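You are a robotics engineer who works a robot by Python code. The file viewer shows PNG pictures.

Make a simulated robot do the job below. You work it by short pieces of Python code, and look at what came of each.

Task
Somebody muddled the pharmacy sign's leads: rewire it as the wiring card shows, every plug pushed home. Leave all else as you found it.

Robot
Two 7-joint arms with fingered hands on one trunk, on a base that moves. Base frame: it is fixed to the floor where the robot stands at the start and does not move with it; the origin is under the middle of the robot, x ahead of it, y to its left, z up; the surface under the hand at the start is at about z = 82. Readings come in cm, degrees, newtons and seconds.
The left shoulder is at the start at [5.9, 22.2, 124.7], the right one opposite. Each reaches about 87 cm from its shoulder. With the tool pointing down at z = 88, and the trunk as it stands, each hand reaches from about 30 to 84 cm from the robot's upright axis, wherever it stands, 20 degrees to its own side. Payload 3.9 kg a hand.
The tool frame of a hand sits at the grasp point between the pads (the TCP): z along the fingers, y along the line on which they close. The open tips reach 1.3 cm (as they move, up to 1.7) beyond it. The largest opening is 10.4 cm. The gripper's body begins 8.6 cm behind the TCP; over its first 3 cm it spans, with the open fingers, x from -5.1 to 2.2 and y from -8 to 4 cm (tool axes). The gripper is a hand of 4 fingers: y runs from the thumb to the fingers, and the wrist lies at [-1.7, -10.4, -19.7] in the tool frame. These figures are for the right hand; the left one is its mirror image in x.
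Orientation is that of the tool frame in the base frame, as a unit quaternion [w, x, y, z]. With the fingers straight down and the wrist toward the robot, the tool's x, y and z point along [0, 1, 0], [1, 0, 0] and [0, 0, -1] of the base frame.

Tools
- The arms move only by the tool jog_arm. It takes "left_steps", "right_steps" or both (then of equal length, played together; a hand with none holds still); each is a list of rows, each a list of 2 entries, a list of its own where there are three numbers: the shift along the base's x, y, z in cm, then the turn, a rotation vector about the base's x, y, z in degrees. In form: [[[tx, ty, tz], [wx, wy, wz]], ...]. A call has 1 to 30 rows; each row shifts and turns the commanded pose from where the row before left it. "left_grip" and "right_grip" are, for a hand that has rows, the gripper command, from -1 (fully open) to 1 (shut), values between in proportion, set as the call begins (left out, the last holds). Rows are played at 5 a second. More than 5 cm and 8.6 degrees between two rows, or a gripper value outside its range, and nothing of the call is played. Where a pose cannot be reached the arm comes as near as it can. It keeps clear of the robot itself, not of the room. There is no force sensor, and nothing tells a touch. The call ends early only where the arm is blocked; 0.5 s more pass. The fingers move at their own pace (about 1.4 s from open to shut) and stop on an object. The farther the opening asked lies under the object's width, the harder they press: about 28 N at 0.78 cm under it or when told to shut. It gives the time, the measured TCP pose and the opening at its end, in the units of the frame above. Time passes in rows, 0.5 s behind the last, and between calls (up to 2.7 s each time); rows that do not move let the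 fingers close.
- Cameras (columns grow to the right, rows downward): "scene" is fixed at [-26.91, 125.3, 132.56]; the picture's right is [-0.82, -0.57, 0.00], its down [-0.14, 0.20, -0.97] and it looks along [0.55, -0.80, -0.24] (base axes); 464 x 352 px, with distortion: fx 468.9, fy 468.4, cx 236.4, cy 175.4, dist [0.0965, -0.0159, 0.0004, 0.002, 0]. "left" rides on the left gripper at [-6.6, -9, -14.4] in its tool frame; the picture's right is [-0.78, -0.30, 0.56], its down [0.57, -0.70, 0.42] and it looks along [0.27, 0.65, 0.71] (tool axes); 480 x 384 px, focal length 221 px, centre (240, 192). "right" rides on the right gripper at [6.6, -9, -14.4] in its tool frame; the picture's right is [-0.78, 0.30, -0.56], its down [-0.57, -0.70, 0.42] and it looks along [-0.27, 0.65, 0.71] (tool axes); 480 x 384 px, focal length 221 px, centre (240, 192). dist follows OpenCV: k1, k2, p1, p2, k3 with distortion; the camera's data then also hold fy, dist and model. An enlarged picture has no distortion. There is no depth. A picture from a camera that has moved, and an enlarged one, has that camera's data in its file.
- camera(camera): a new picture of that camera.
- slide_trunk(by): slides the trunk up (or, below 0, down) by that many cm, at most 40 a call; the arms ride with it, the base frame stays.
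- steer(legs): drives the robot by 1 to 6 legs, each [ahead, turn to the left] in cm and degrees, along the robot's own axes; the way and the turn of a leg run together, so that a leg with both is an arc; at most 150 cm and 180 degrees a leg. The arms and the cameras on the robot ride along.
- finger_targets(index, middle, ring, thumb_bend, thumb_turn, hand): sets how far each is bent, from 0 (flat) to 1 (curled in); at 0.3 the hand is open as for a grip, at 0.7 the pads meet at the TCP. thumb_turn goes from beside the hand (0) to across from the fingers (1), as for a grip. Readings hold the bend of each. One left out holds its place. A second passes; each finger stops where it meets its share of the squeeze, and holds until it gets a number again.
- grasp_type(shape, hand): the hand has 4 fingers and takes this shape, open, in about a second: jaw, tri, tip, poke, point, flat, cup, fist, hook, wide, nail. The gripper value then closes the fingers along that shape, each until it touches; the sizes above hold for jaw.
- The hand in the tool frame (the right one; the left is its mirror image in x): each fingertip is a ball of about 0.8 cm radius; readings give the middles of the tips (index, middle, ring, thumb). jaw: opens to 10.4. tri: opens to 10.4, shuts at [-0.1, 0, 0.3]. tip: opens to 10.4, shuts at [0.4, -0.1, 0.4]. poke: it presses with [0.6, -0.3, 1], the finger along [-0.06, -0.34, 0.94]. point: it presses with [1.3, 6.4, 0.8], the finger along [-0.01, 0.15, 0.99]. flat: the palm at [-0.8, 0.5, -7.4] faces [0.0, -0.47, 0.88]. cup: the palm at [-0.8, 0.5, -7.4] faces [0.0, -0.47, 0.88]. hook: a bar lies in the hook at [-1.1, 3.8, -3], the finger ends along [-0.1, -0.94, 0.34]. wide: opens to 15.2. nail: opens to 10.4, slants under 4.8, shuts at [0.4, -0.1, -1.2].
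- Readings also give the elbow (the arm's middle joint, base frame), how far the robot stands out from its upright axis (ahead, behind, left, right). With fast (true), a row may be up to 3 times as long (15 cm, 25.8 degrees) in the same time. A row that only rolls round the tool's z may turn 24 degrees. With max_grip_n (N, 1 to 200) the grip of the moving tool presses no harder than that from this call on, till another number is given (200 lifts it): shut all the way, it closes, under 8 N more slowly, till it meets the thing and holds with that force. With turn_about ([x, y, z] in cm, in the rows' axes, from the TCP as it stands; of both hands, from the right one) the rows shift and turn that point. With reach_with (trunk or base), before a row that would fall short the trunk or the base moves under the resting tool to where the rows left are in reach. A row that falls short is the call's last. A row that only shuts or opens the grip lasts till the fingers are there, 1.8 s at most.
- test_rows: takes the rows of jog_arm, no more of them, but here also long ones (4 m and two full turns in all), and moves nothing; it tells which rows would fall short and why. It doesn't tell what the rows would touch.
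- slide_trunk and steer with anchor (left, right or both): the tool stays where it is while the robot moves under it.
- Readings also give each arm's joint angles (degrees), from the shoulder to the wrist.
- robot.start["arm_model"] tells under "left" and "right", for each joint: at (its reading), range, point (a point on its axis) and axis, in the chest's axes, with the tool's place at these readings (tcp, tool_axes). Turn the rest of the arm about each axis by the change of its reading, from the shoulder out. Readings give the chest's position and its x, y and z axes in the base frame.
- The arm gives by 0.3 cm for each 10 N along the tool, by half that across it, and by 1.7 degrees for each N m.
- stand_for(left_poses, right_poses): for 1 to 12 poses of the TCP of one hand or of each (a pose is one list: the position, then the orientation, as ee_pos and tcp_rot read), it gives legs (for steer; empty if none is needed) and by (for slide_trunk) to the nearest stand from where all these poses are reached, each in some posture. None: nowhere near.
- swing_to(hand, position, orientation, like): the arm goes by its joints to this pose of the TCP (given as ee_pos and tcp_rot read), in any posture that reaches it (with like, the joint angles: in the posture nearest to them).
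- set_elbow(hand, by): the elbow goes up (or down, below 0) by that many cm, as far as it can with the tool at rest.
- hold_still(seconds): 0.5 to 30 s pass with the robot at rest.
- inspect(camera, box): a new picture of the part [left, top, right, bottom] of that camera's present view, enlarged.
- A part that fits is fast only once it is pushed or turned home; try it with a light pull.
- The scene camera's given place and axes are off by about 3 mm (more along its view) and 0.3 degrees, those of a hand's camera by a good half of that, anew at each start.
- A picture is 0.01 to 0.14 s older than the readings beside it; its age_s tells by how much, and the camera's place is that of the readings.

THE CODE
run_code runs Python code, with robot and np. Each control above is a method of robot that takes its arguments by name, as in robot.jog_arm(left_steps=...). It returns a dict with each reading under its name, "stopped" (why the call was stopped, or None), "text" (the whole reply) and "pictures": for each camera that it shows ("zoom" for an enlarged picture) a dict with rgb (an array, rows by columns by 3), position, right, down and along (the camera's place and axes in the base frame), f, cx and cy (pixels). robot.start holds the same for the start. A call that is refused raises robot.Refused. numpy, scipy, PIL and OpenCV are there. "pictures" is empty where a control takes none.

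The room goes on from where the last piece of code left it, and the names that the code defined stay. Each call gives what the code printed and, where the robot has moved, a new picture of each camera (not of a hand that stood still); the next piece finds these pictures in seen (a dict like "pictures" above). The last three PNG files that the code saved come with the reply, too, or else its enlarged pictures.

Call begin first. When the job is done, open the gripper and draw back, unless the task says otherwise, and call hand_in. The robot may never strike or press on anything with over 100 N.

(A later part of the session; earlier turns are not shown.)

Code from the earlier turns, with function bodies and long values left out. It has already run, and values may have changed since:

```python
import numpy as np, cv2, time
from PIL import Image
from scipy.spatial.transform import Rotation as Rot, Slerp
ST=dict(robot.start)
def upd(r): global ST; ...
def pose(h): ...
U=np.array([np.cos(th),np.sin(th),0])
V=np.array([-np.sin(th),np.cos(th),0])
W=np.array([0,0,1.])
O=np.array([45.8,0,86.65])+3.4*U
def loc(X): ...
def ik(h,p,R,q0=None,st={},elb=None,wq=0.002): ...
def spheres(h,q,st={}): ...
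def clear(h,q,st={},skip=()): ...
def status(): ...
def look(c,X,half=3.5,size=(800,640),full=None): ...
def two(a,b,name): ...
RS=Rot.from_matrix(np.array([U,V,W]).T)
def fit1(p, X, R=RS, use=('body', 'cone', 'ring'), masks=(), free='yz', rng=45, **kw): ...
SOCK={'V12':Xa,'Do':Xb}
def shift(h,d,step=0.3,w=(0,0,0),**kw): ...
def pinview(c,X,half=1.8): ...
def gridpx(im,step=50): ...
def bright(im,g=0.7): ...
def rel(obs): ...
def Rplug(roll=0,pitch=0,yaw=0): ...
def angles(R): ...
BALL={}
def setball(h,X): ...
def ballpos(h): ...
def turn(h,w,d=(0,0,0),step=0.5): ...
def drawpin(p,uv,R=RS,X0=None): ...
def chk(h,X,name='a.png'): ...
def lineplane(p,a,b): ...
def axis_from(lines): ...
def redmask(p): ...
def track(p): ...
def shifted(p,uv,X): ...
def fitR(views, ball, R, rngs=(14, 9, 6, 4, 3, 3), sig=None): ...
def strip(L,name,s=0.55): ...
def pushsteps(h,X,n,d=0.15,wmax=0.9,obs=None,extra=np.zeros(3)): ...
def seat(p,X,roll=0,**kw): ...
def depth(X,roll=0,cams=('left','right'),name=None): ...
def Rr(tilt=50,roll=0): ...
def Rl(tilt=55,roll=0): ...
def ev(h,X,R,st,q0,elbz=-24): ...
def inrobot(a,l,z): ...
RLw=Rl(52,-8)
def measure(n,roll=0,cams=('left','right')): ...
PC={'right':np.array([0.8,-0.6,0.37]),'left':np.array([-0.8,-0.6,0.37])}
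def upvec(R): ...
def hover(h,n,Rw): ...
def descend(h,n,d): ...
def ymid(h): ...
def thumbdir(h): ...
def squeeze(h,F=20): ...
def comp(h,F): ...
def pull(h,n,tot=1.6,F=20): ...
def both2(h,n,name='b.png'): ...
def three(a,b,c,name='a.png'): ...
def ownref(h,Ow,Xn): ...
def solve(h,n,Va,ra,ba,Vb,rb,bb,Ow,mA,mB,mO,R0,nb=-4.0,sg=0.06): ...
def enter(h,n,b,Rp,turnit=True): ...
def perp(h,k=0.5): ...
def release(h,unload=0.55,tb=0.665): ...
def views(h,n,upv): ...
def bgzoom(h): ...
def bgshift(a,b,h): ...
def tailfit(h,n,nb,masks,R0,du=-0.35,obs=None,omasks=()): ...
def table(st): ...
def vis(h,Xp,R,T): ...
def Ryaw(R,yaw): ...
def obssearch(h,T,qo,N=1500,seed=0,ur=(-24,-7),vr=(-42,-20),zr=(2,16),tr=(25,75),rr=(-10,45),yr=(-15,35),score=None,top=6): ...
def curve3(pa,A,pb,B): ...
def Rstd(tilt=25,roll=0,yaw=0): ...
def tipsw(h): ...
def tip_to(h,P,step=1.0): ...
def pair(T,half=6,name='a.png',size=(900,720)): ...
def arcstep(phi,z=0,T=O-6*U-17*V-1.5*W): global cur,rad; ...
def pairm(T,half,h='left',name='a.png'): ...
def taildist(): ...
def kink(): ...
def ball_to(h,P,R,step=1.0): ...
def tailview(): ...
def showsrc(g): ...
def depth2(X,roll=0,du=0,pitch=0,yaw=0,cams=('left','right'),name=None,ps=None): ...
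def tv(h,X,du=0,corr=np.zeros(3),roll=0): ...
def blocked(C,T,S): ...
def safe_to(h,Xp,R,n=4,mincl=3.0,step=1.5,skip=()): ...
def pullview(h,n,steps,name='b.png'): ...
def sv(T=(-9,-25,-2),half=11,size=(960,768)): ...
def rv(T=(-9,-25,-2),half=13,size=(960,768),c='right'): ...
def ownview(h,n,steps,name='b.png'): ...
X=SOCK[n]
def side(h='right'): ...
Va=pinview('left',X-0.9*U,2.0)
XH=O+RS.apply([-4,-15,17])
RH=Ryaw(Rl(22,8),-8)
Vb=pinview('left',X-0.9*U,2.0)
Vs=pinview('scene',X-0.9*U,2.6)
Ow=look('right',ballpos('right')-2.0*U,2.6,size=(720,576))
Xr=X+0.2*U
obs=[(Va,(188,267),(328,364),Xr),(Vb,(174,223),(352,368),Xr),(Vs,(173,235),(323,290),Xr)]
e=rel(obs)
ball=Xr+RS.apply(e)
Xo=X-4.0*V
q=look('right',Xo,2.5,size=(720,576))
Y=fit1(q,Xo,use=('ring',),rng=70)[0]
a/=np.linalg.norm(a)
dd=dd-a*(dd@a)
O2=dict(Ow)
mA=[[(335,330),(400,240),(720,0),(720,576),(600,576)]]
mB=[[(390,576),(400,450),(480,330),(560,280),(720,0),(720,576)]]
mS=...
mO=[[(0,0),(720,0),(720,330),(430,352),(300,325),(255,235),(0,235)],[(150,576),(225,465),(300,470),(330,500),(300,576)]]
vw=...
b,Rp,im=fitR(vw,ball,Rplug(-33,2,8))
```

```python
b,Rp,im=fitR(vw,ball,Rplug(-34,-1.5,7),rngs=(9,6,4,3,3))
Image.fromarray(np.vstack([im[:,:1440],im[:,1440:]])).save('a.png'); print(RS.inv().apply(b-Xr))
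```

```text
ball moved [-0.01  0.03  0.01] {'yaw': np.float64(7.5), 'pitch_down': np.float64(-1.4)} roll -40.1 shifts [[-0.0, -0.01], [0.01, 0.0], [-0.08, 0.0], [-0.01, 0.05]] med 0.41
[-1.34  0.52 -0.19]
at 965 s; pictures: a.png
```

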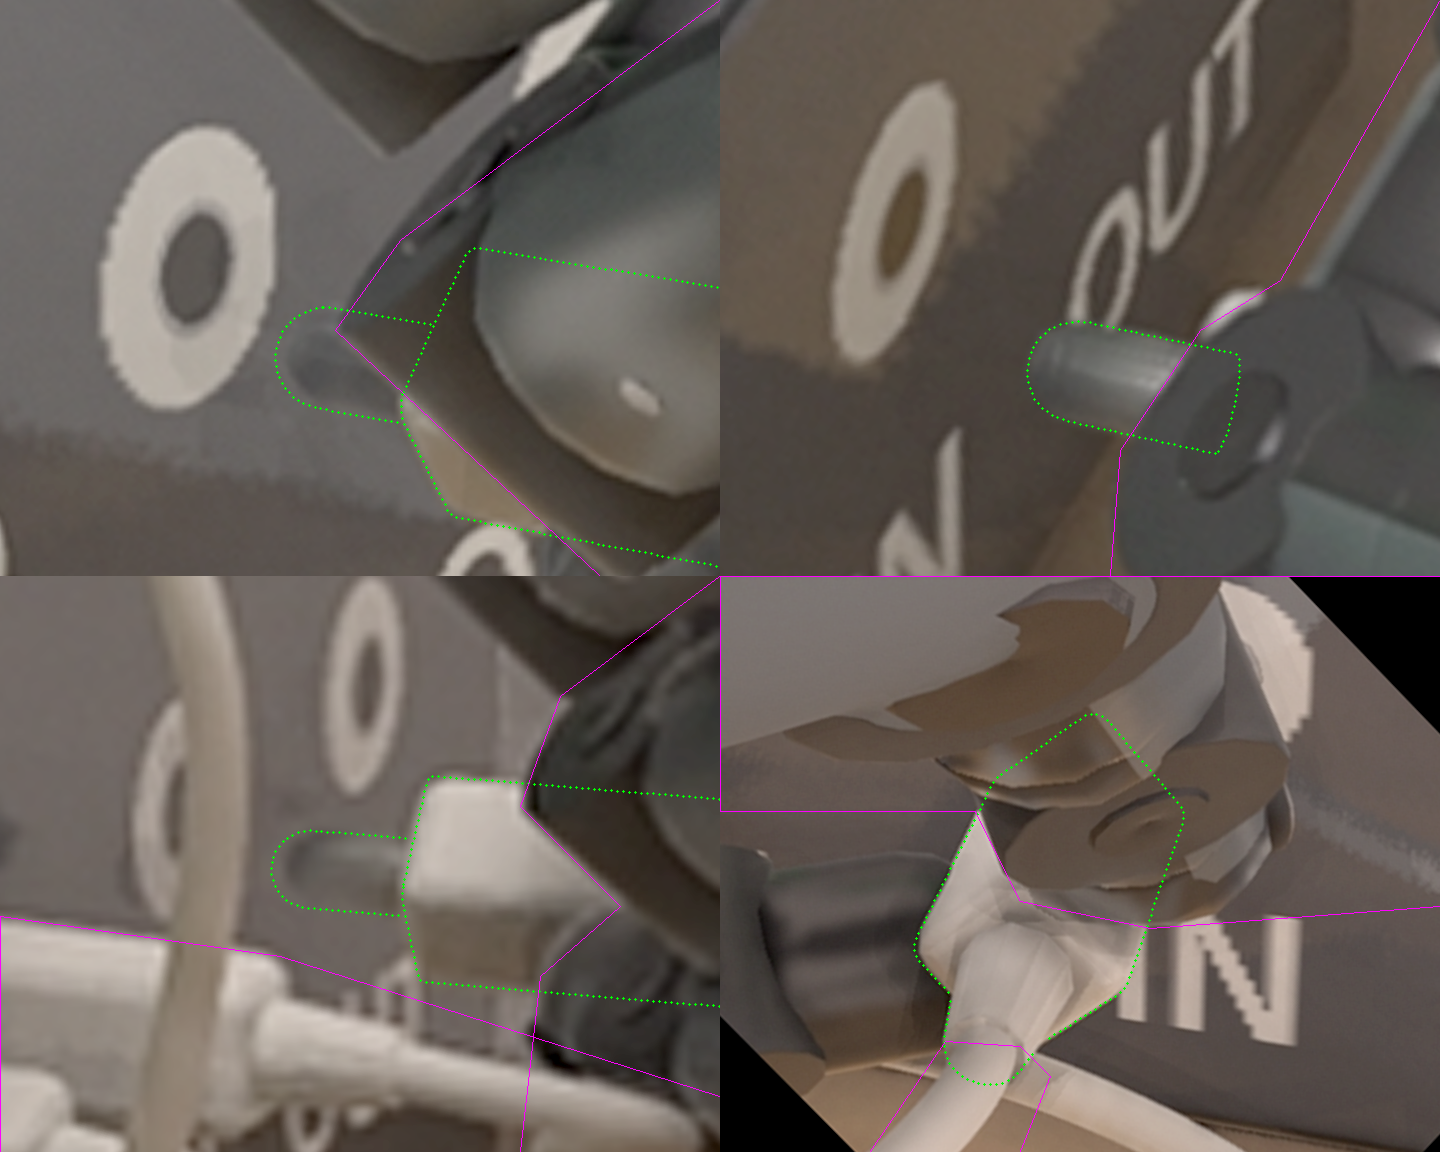

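```python
ball=Xr+RS.apply([-1.33,0.49,-0.2]); setball('right',ball)
p0,R0=pose('right')
for yw,ro in ((-6.5,0),(-6.5,6),(-6.5,10)):
    R=Rot.from_rotvec(np.radians(ro)*U)*Rot.from_rotvec(np.radians(yw*W+1.0*V))*R0
    q,e,pts=ik('right',X+0.85*U-R.apply(BALL['right']),R)
    Sx,nm=spheres('right',q,{}); s=((Sx[:,:3]-O)@V+49.3-Sx[:,3]); print(yw,ro,round(e,2),s.min().round(1),nm[s.argmin()],clear('right',q,skip=('tips',)))
turn('right',-6.5*W+1.0*V,-0.3*V+0.1*W,0.2)
turn('right',8*U,-0.19*V+0.1*W+0.55*U,0.2); print(side()); upd(robot.hold_still(seconds=1))
shift('left',1.0*U*0-1.0*U,1)
def v3():
    global Vb,Vs,Ow
    Vb=pinview('left',X-0.7*U,2.0); Vs=pinview('scene',X-0.7*U,2.6); Ow=look('right',ballpos('right')-2.0*U,2.6,size=(720,576))
    three(Vb,Vs,Ow)
v3()
```

```text
ball in tool [-0.87  0.56  2.24]
-6.5 0 0.0 5.2 cam (-0.7, 'rail', 'curl')
-6.5 6 0.0 4.0 fore (-0.7, 'rail', 'curl')
-6.5 10 0.0 2.8 fore (-0.7, 'rail', 'curl')
right ball [ -0.51 -37.11  -0.39] [0.79, 1.21, 0.27] [0.4, -1.02, 0.34] 0.8
right ball [ -0.03 -37.2   -0.37] [0.79, 1.21, 0.27] [0.4, -1.02, 0.34] 0.8
(3.4, 'fore')
left pinch [ -4.98 -15.18  16.94] tips [-0.76, 1.05, 0.4] [-0.29, -1.08, 0.29] 0.74
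at 969 s; pictures: scene, right, left, a.png
```

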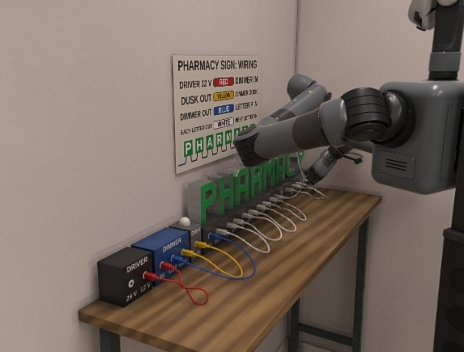

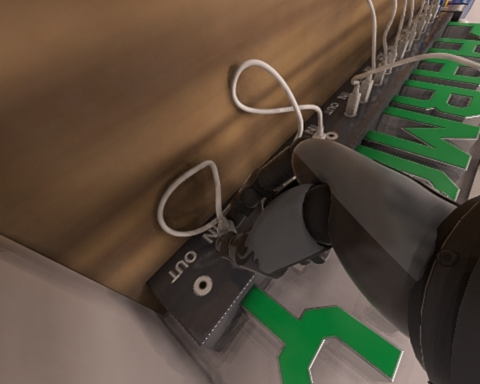

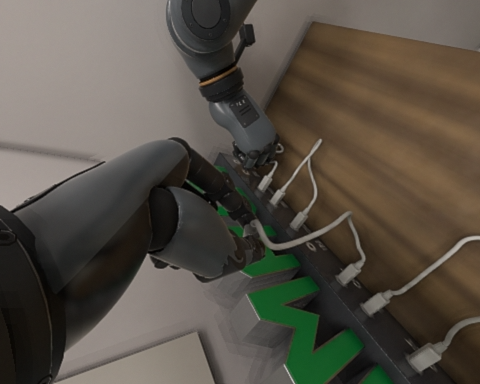

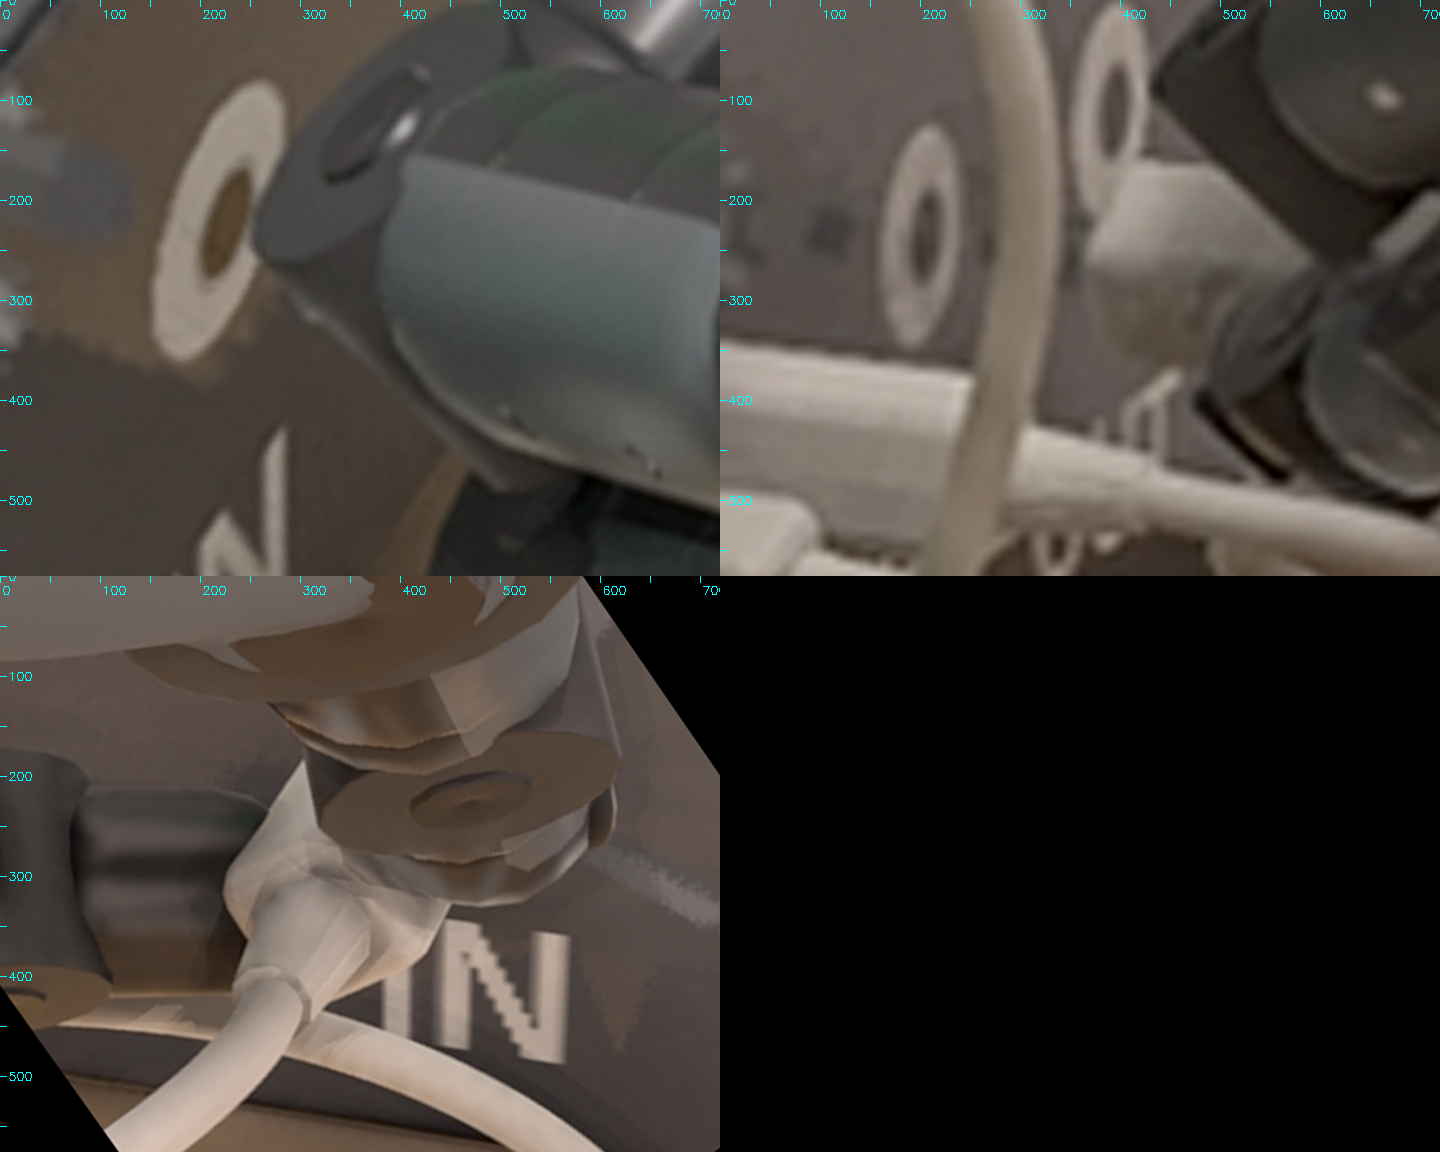

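```python
shift('left',-3.0*U-1*W,1)
Vs=pinview('scene',X-0.7*U,2.6); Vw=look('scene',X-0.7*U+2*W,4.5,size=(720,576))
safe_to('left',O+RS.apply([-6,-15,8]),Ryaw(Rl(42,-8),-22),3,mincl=3,step=1.2)
Va=pinview('left',X-0.7*U,2.0); Vw2=look('left',X-0.7*U+2*W,4.5,size=(720,576)); print(loc(Va['position']))
Image.fromarray(np.vstack([np.hstack([gridpx(bright(p['rgb'],0.75)) for p in r_]) for r_ in ((Va,Vs),(Vw2,Vw))])).save('a.png')
```

```text
left pinch [ -7.86 -15.31  15.98] tips [-0.76, 1.05, 0.4] [-0.29, -1.08, 0.29] 0.74
1 [ -7.1  -15.02  13.46] (6.4, 'letters', 'upper') (13.5, 'curl', 'knuck') [51.0, 40.0, -52.0, 121.0, 42.0, -72.0, -5.0] [-11.  29.  21.] None
2 [ -6.75 -15.02  10.66] (6.5, 'letters', 'curl') (12.3, 'curl', 'knuck') [43.0, 42.0, -53.0, 123.0, 33.0, -60.0, -10.0] [-13.  32.  19.] None
3 [ -6.15 -15.07   8.04] (6.2, 'rail', 'tips') (11.9, 'curl', 'knuck') [35.0, 44.0, -54.0, 122.0, 24.0, -45.0, -14.0] [-15.  35.  17.] None
[-15.81  -1.18  13.81]
at 973 s; pictures: scene, left, a.png
```

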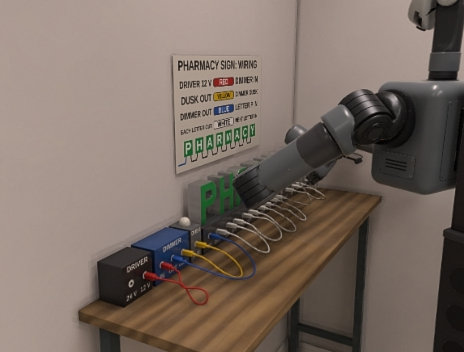

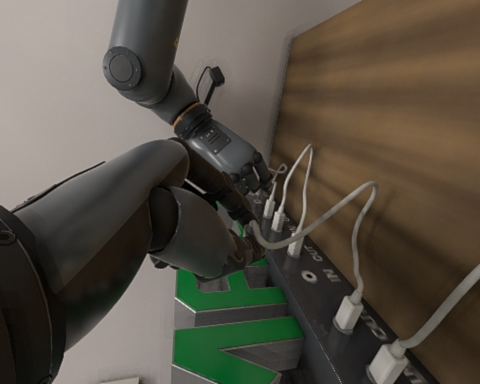

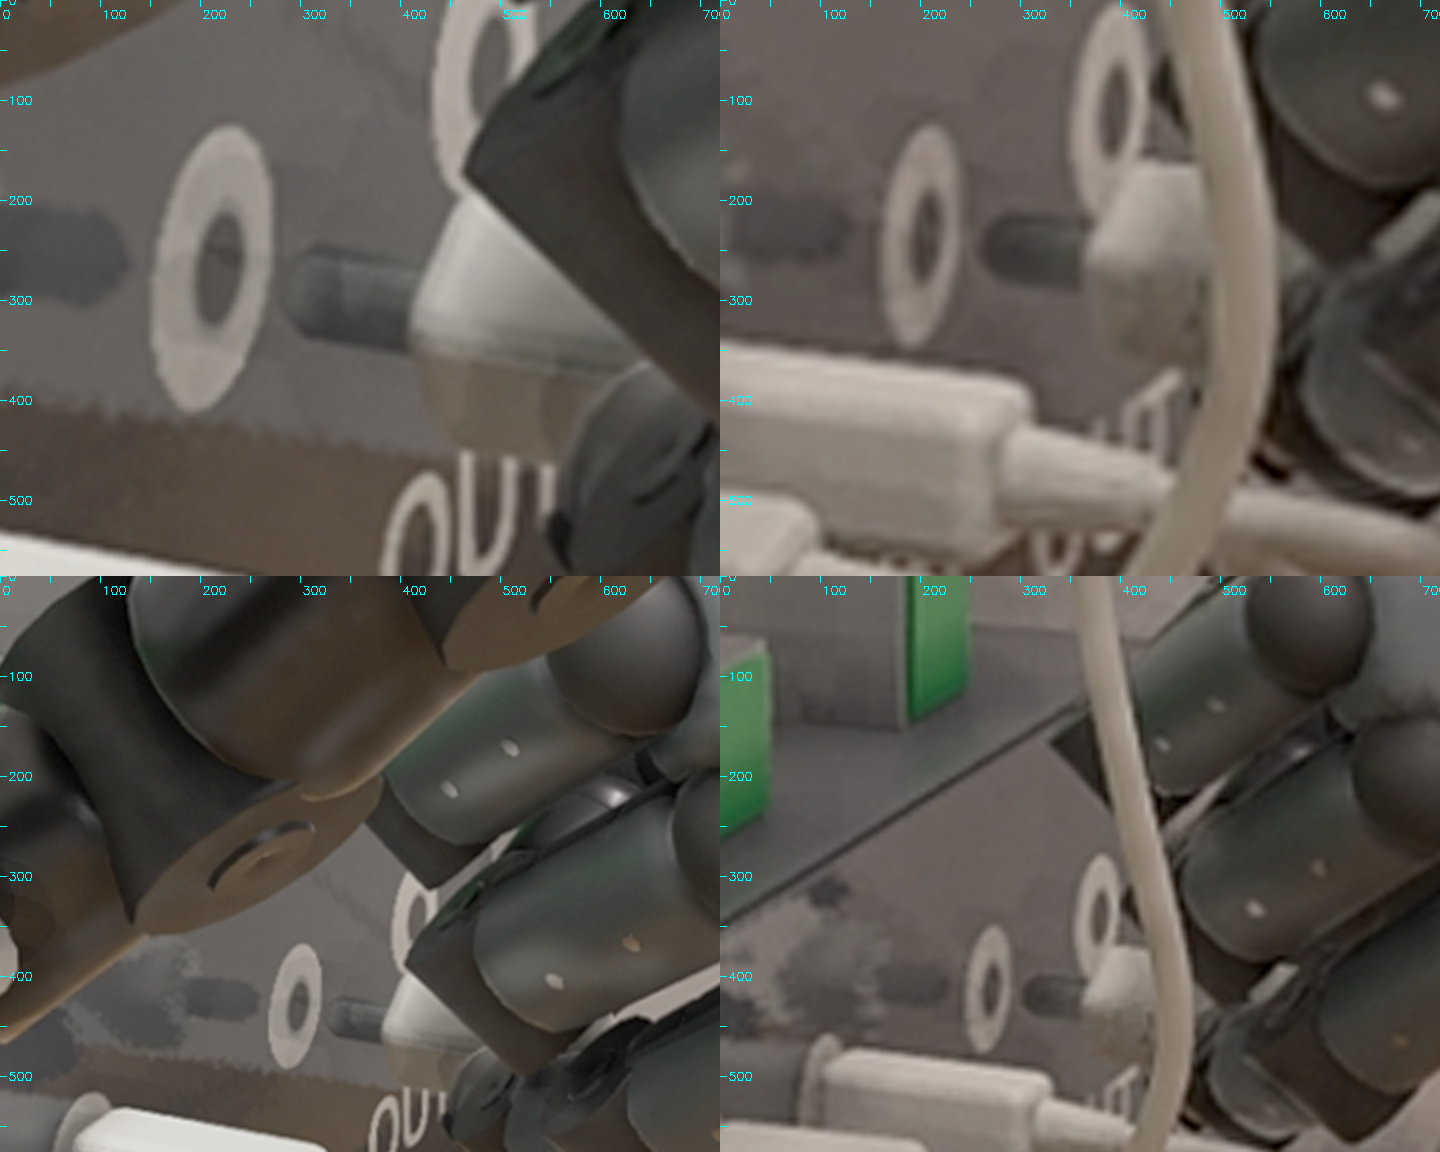

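```python
shift('right',0.55*U-0.04*V+0.02*W,0.2)
L=[pinview('left',X-0.6*U)]+pushsteps('right',X,5,d=0.15,wmax=1.0)
strip(L,'a.png',0.6)
```

```text
right pinch [ -2.   -38.21   0.12] tips [0.79, 1.21, 0.27] [0.4, -1.02, 0.34] 0.8
0 [ -2.07 -38.14   0.13] 0.75 0.69 0.68 [0.79, 1.21, 0.27] [0.4, -1.02, 0.34]
1 [ -2.   -38.16   0.1 ] 0.75 0.69 0.68 [0.79, 1.21, 0.27] [0.4, -1.02, 0.34]
2 [ -1.81 -38.2   -0.03] 0.75 0.69 0.68 [0.79, 1.21, 0.27] [0.4, -1.02, 0.34]
3 [ -1.84 -38.16   0.26] 0.75 0.69 0.68 [0.79, 1.21, 0.27] [0.4, -1.02, 0.34]
4 [ -1.7  -38.15   0.23] 0.75 0.69 0.68 [0.79, 1.21, 0.27] [0.49, -1.04, 0.3]
at 978 s; pictures: scene, right, a.png
```

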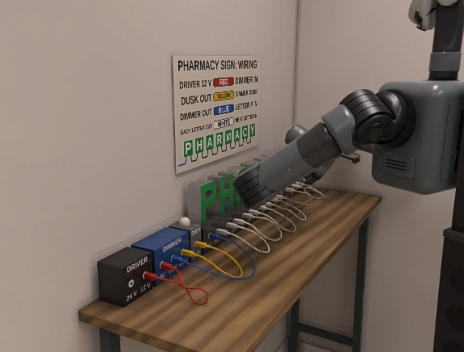

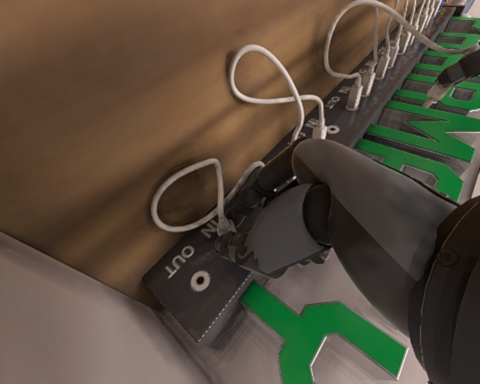

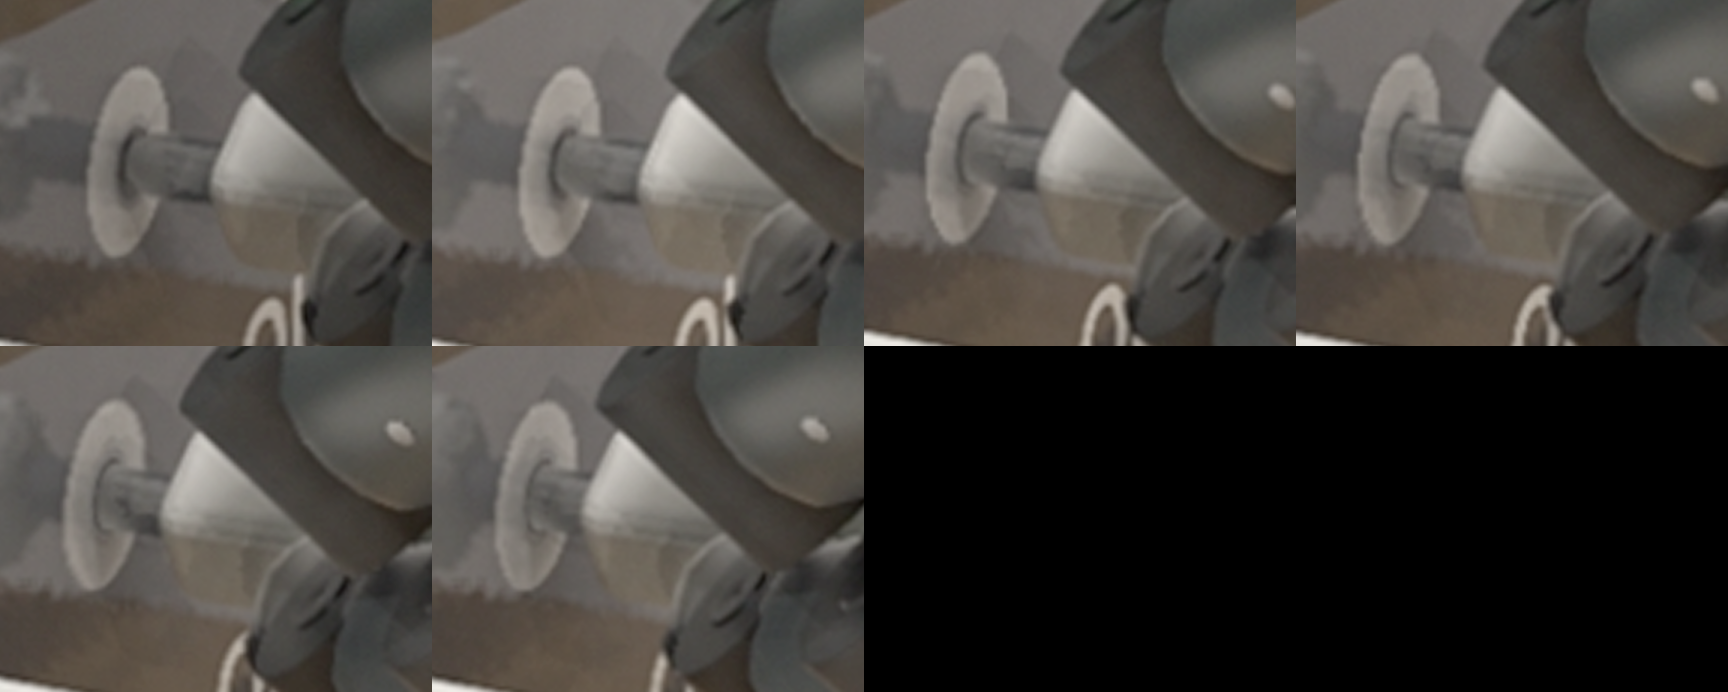

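```python
L=pushsteps('right',X,4,d=0.15,wmax=1.0)
corrR=RS.apply([0,-0.09,0.07])
strip(L+[tv('right',X,-0.1,corrR,roll=-32)],'a.png',0.6)
```

```text
0 [ -1.73 -38.12   0.09] 0.74 0.69 0.68 [0.79, 1.21, 0.27] [0.49, -1.04, 0.3]
1 [ -1.45 -38.23   0.14] 0.74 0.69 0.68 [0.79, 1.21, 0.27] [0.49, -1.04, 0.3]
2 [ -1.44 -38.19   0.13] 0.74 0.69 0.68 [0.79, 1.21, 0.27] [0.49, -1.04, 0.3]
3 [ -1.45 -38.01   0.18] 0.74 0.69 0.68 [0.79, 1.21, 0.27] [0.49, -1.04, 0.3]
at 980 s; pictures: scene, a.png
```

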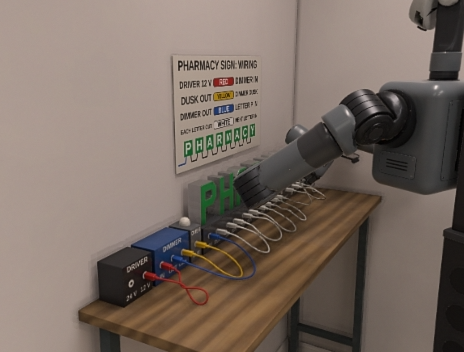

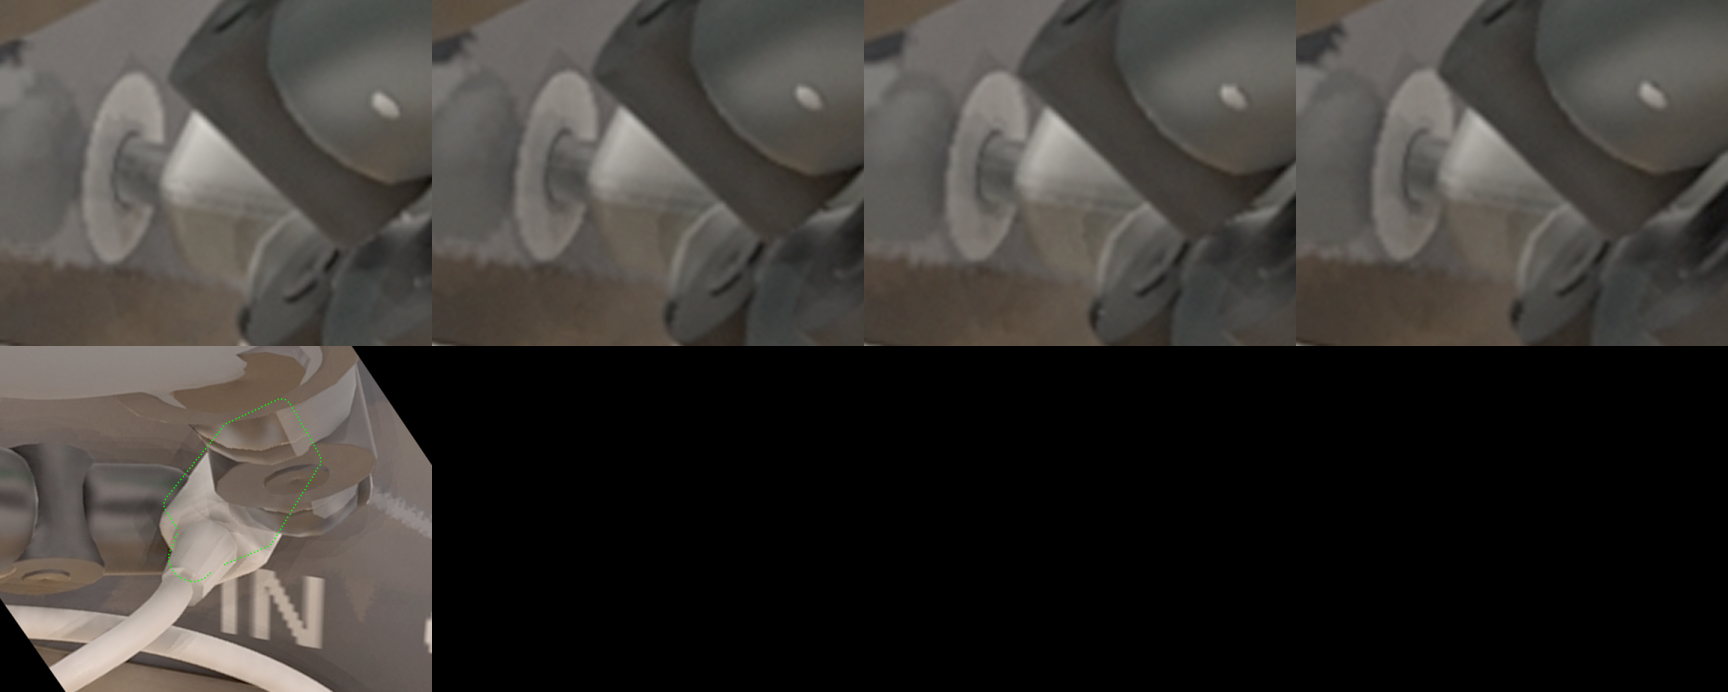

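```python
shift('right',0.13*W,0.15)
L=[pinview('left',X-0.6*U)]+pushsteps('right',X,2,d=0.15,wmax=1.0)
strip(L+[tv('right',X,0,corrR,roll=-32)],'a.png',0.65)
```

```text
right pinch [ -1.38 -38.09   0.21] tips [0.79, 1.21, 0.27] [0.49, -1.04, 0.3] 0.74
0 [ -1.33 -37.98   0.3 ] 0.74 0.69 0.68 [0.79, 1.21, 0.27] [0.49, -1.04, 0.3]
1 [ -1.07 -38.     0.3 ] 0.74 0.69 0.68 [0.79, 1.21, 0.27] [0.49, -1.04, 0.3]
at 982 s; pictures: scene, right, a.png
```

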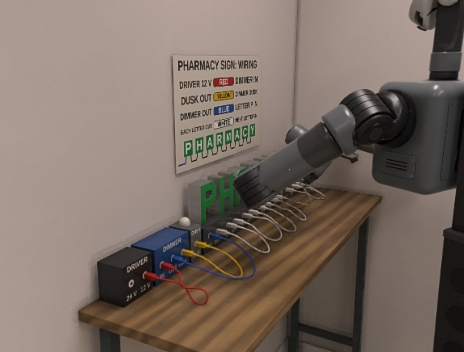

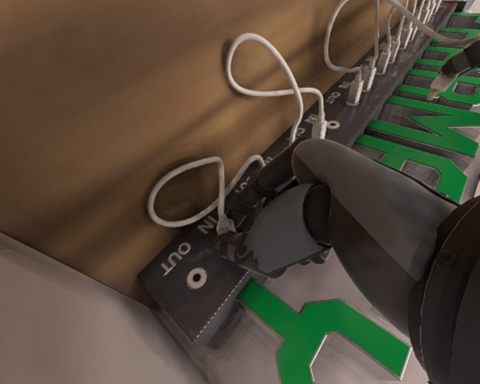

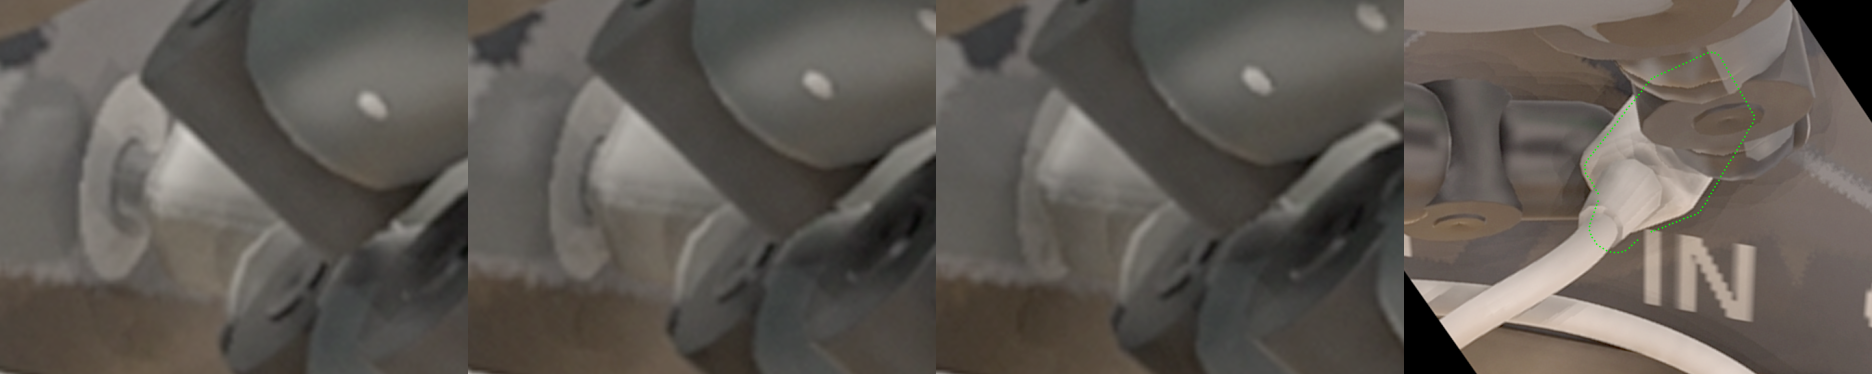

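```python
L=[pinview('left',X-0.6*U)]+pushsteps('right',X,2,d=0.1,wmax=1.0)
strip(L,'b.png',0.6)
release('right',unload=0.7); print(side())
safe_to('right',O+RS.apply([-13,-33,8]),Rr(55,25),3,mincl=2.5)
ims=depth2(X,-32,name='Yi'); two(*ims,'a.png')
```

```text
0 [ -1.06 -38.01   0.28] 0.74 0.69 0.68 [0.79, 1.21, 0.27] [0.49, -1.04, 0.3]
1 [ -1.02 -38.04   0.27] 0.74 0.69 0.68 [0.79, 1.21, 0.27] [0.49, -1.04, 0.3]
right pinch [ -1.13 -37.98   0.25] tips [0.79, 1.21, 0.27] [0.49, -1.04, 0.3] 0.76
{'index': 0.61, 'thumb_bend': 0.665} [0.61, 0.95, 0.97, 0.65, 0.95] [0.91, 2.04, 0.33] [0.9, -1.5, 0.29] 2.02 pinch [ -1.15 -38.05   0.3 ]
right pinch [ -1.32 -37.81   0.44] tips [0.91, 2.04, 0.33] [0.9, -1.61, 0.34] 2.02
right pinch [ -2.9  -36.35   3.42] tips [0.91, 2.04, 0.33] [0.9, -1.44, 0.28] 2.02
(5.1, 'fore')
1 [ -6.27 -35.25   4.93] (5.0, 'rail', 'tips') (8.3, 'curl', 'knuck') [22.0, 41.0, -18.0, 108.0, 63.0, -67.0, -108.0] [-54. -33.  14.] None
2 [ -9.53 -34.05   6.64] (6.5, 'side', 'fore') (7.8, 'knuck', 'knuck') [16.0, 43.0, -14.0, 116.0, 65.0, -68.0, -109.0] [-58. -33.  14.] None
3 [-13.03 -33.15   7.91] (7.1, 'side', 'fore') (8.4, 'knuck', 'knuck') [8.0, 46.0, -9.0, 124.0, 68.0, -68.0, -111.0] [-61. -33.  14.] None
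res [0.016, 0.016]
res [0.022, 0.022]
res [0.006, 0.006]
Yi middle [-1.43  0.03 -0.  ] front [-0.09  0.02 -0.  ] tail [-3.78  0.04 -0.  ]
at 991 s; pictures: scene, right, b.png, a.png
```

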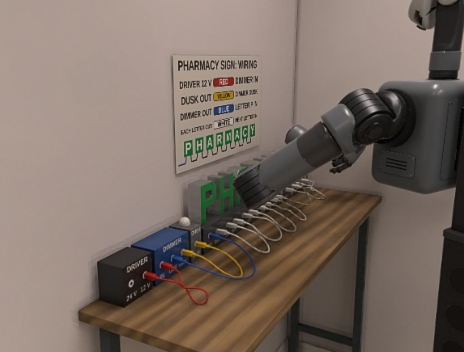

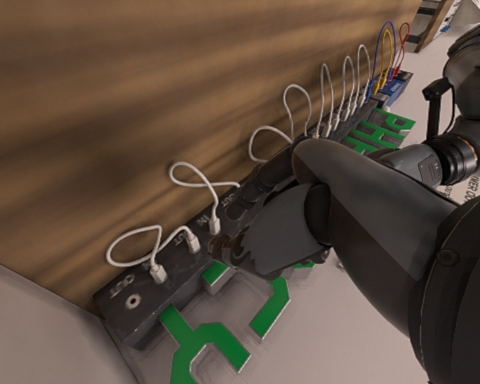

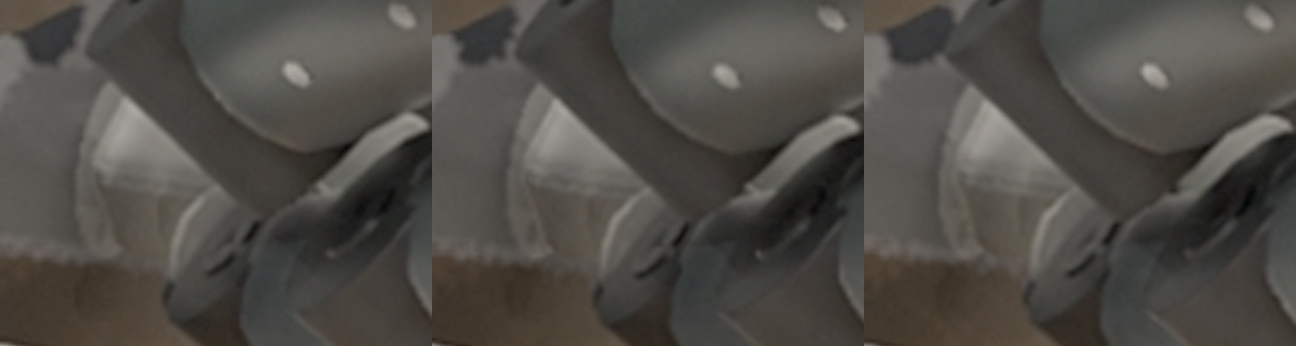

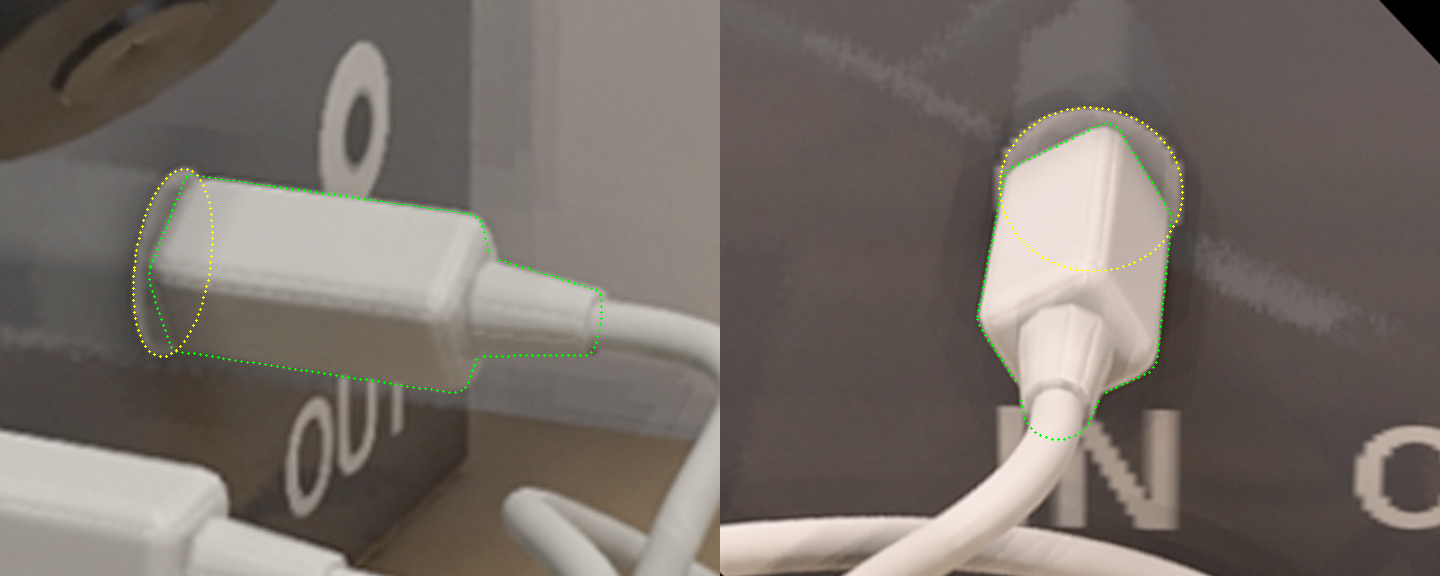

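```python
h='left'; n='Bi'; X=SOCK[n]; print(loc(X),BALL['left'],PC['left'])
safe_to('right',O+RS.apply([-7.5,-34,6.5]),Rr(50,20),2,mincl=2.5); print(side())
BALL['left']=BALL['left']+np.array([0,0.6,0])
safe_to('left',O+RS.apply([-7,-16.5,4]),RLw,3,mincl=2.5)
ball_to('left',X-2.5*U+0.5*W,RLw,step=0.6); status()
ball_to('left',X-1.5*U,RLw,step=0.4); status(); print(loc(np.array(ST['left_elbow'])))
upd(robot.hold_still(seconds=1))
UPR=RS.apply([3.5,4.0,15.0])
Va,Vb,Ow=views('left',n,UPR); print(side())
```

```text
[  0.44 -17.7   -0.26] [ 0.64 -0.61  2.23] [-0.8  -0.6   0.37]
1 [-10.33 -33.62   7.04] (6.0, 'side', 'fore') (7.9, 'knuck', 'knuck') [15.0, 44.0, -12.0, 117.0, 69.0, -70.0, -110.0] [-58. -34.  14.] None
2 [ -7.59 -33.99   6.69] (5.2, 'side', 'fore') (7.6, 'knuck', 'knuck') [22.0, 42.0, -15.0, 110.0, 71.0, -71.0, -108.0] [-55. -34.  14.] None
(5.2, 'fore')
1 [ -6.35 -15.54   6.59] (6.0, 'rail', 'tips') (6.3, 'knuck', 'knuck') [30.0, 37.0, -56.0, 120.0, 7.0, -50.0, -8.0] [-17.  33.  13.] None
2 [ -6.63 -16.19   5.46] (5.7, 'rail', 'tips') (5.0, 'knuck', 'knuck') [27.0, 30.0, -58.0, 116.0, -9.0, -55.0, -2.0] [-20.  31.  11.] None
3 [ -6.99 -16.35   3.88] (5.6, 'table', 'upper') (4.3, 'knuck', 'knuck') [24.0, 24.0, -60.0, 110.0, -23.0, -59.0, 4.0] [-22.  29.   9.] None
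clear L (3.4, 'rail', 'tips') R (5.2, 'side', 'fore') arms (4.9, 'knuck', 'knuck')
clear L (2.0, 'rail', 'curl') R (5.2, 'side', 'fore') arms (5.5, 'knuck', 'knuck')
[-21.84  28.8    9.34]
right pinch [ -3.92 -30.07  21.53] tips [0.91, 2.04, 0.33] [0.9, -1.44, 0.28] 2.02
clear L (2.0, 'rail', 'curl') R (5.8, 'side', 'upper') arms (14.1, 'knuck', 'knuck')
right pinch [ -7.24 -33.96   6.61] tips [0.91, 2.04, 0.33] [0.9, -1.44, 0.28] 2.02
(5.2, 'fore')
at 1004 s; pictures: scene, right, left, a.png
```

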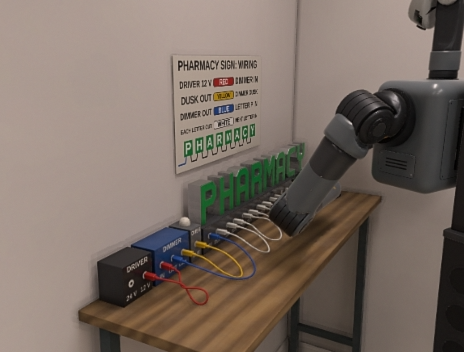

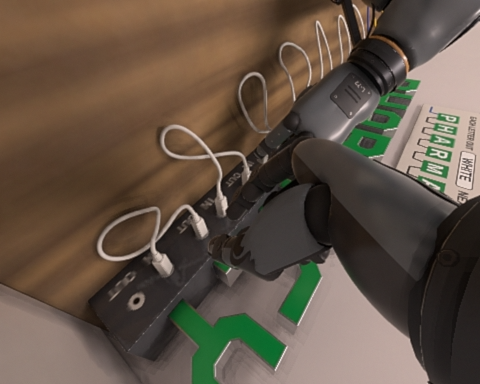

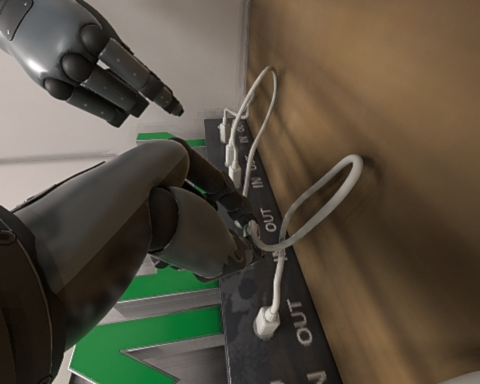

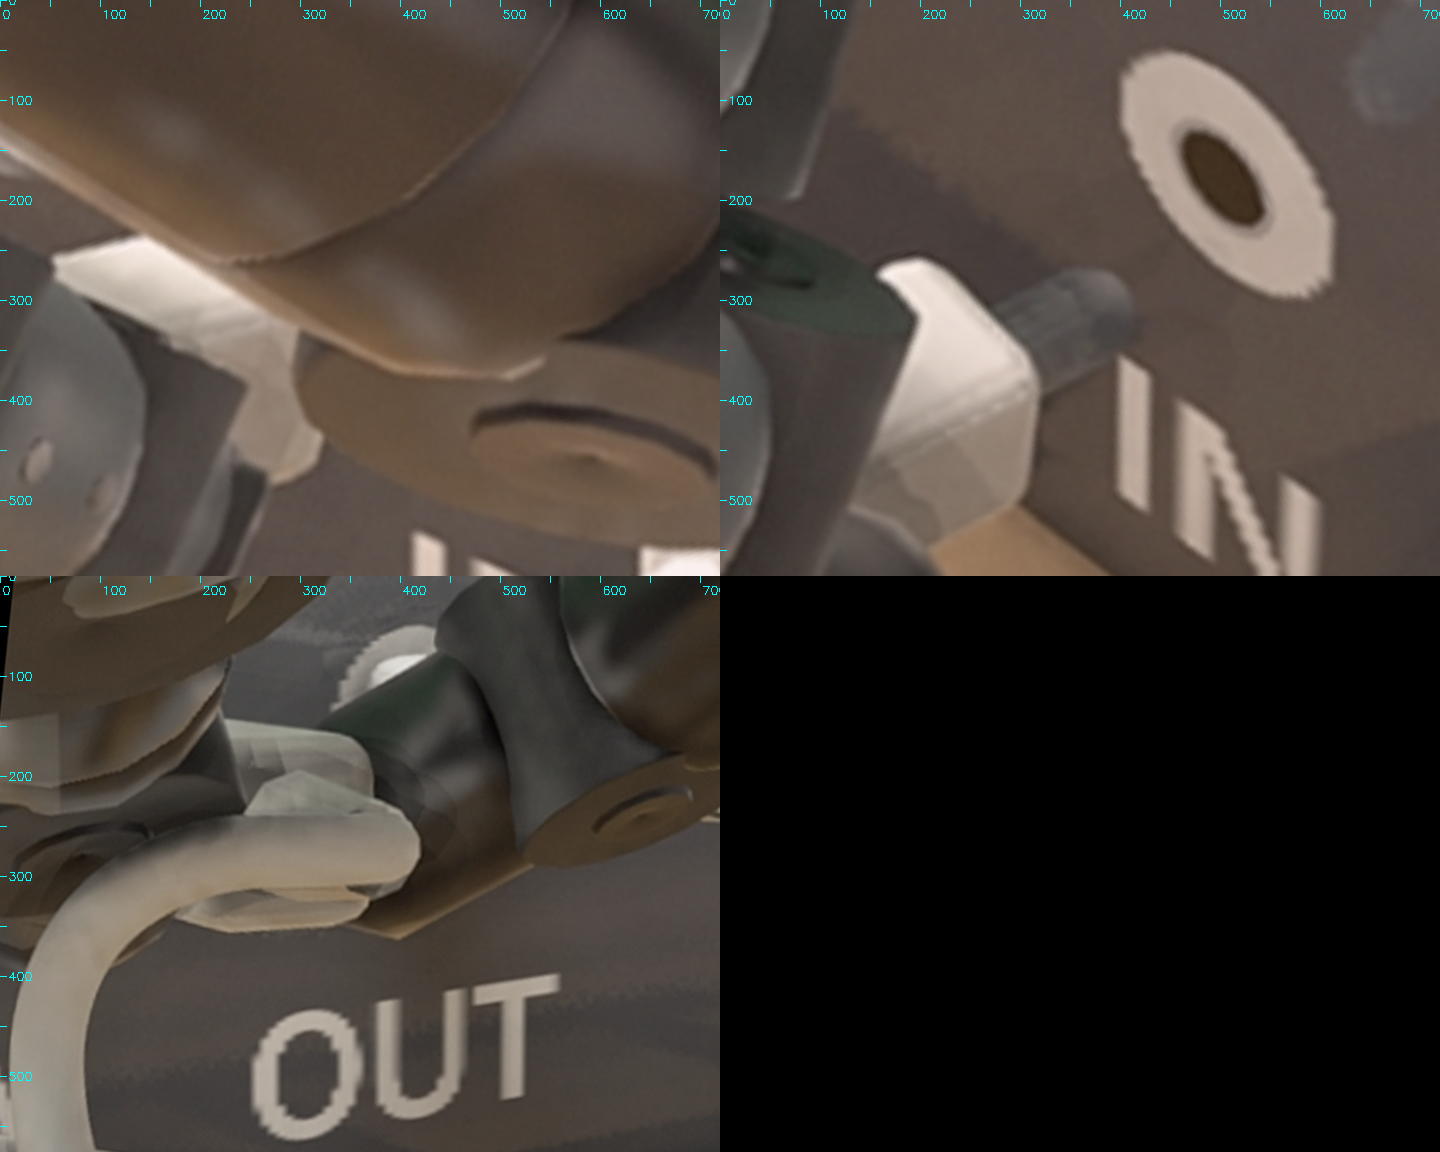

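```python
safe_to('right',O+RS.apply([-4.8,-33.5,7.5]),Rr(52,18),1,mincl=2.5); print(side())
Va=pinview('right',X-0.9*U,2.0); three(Va,Vb,Ow)
```

```text
1 [ -5.05 -33.45   7.52] (4.9, 'side', 'fore') (5.0, 'knuck', 'knuck') [25.0, 40.0, -16.0, 106.0, 72.0, -70.0, -110.0] [-53. -34.  14.] None
(4.9, 'fore')
at 1005 s; pictures: scene, right, a.png
```

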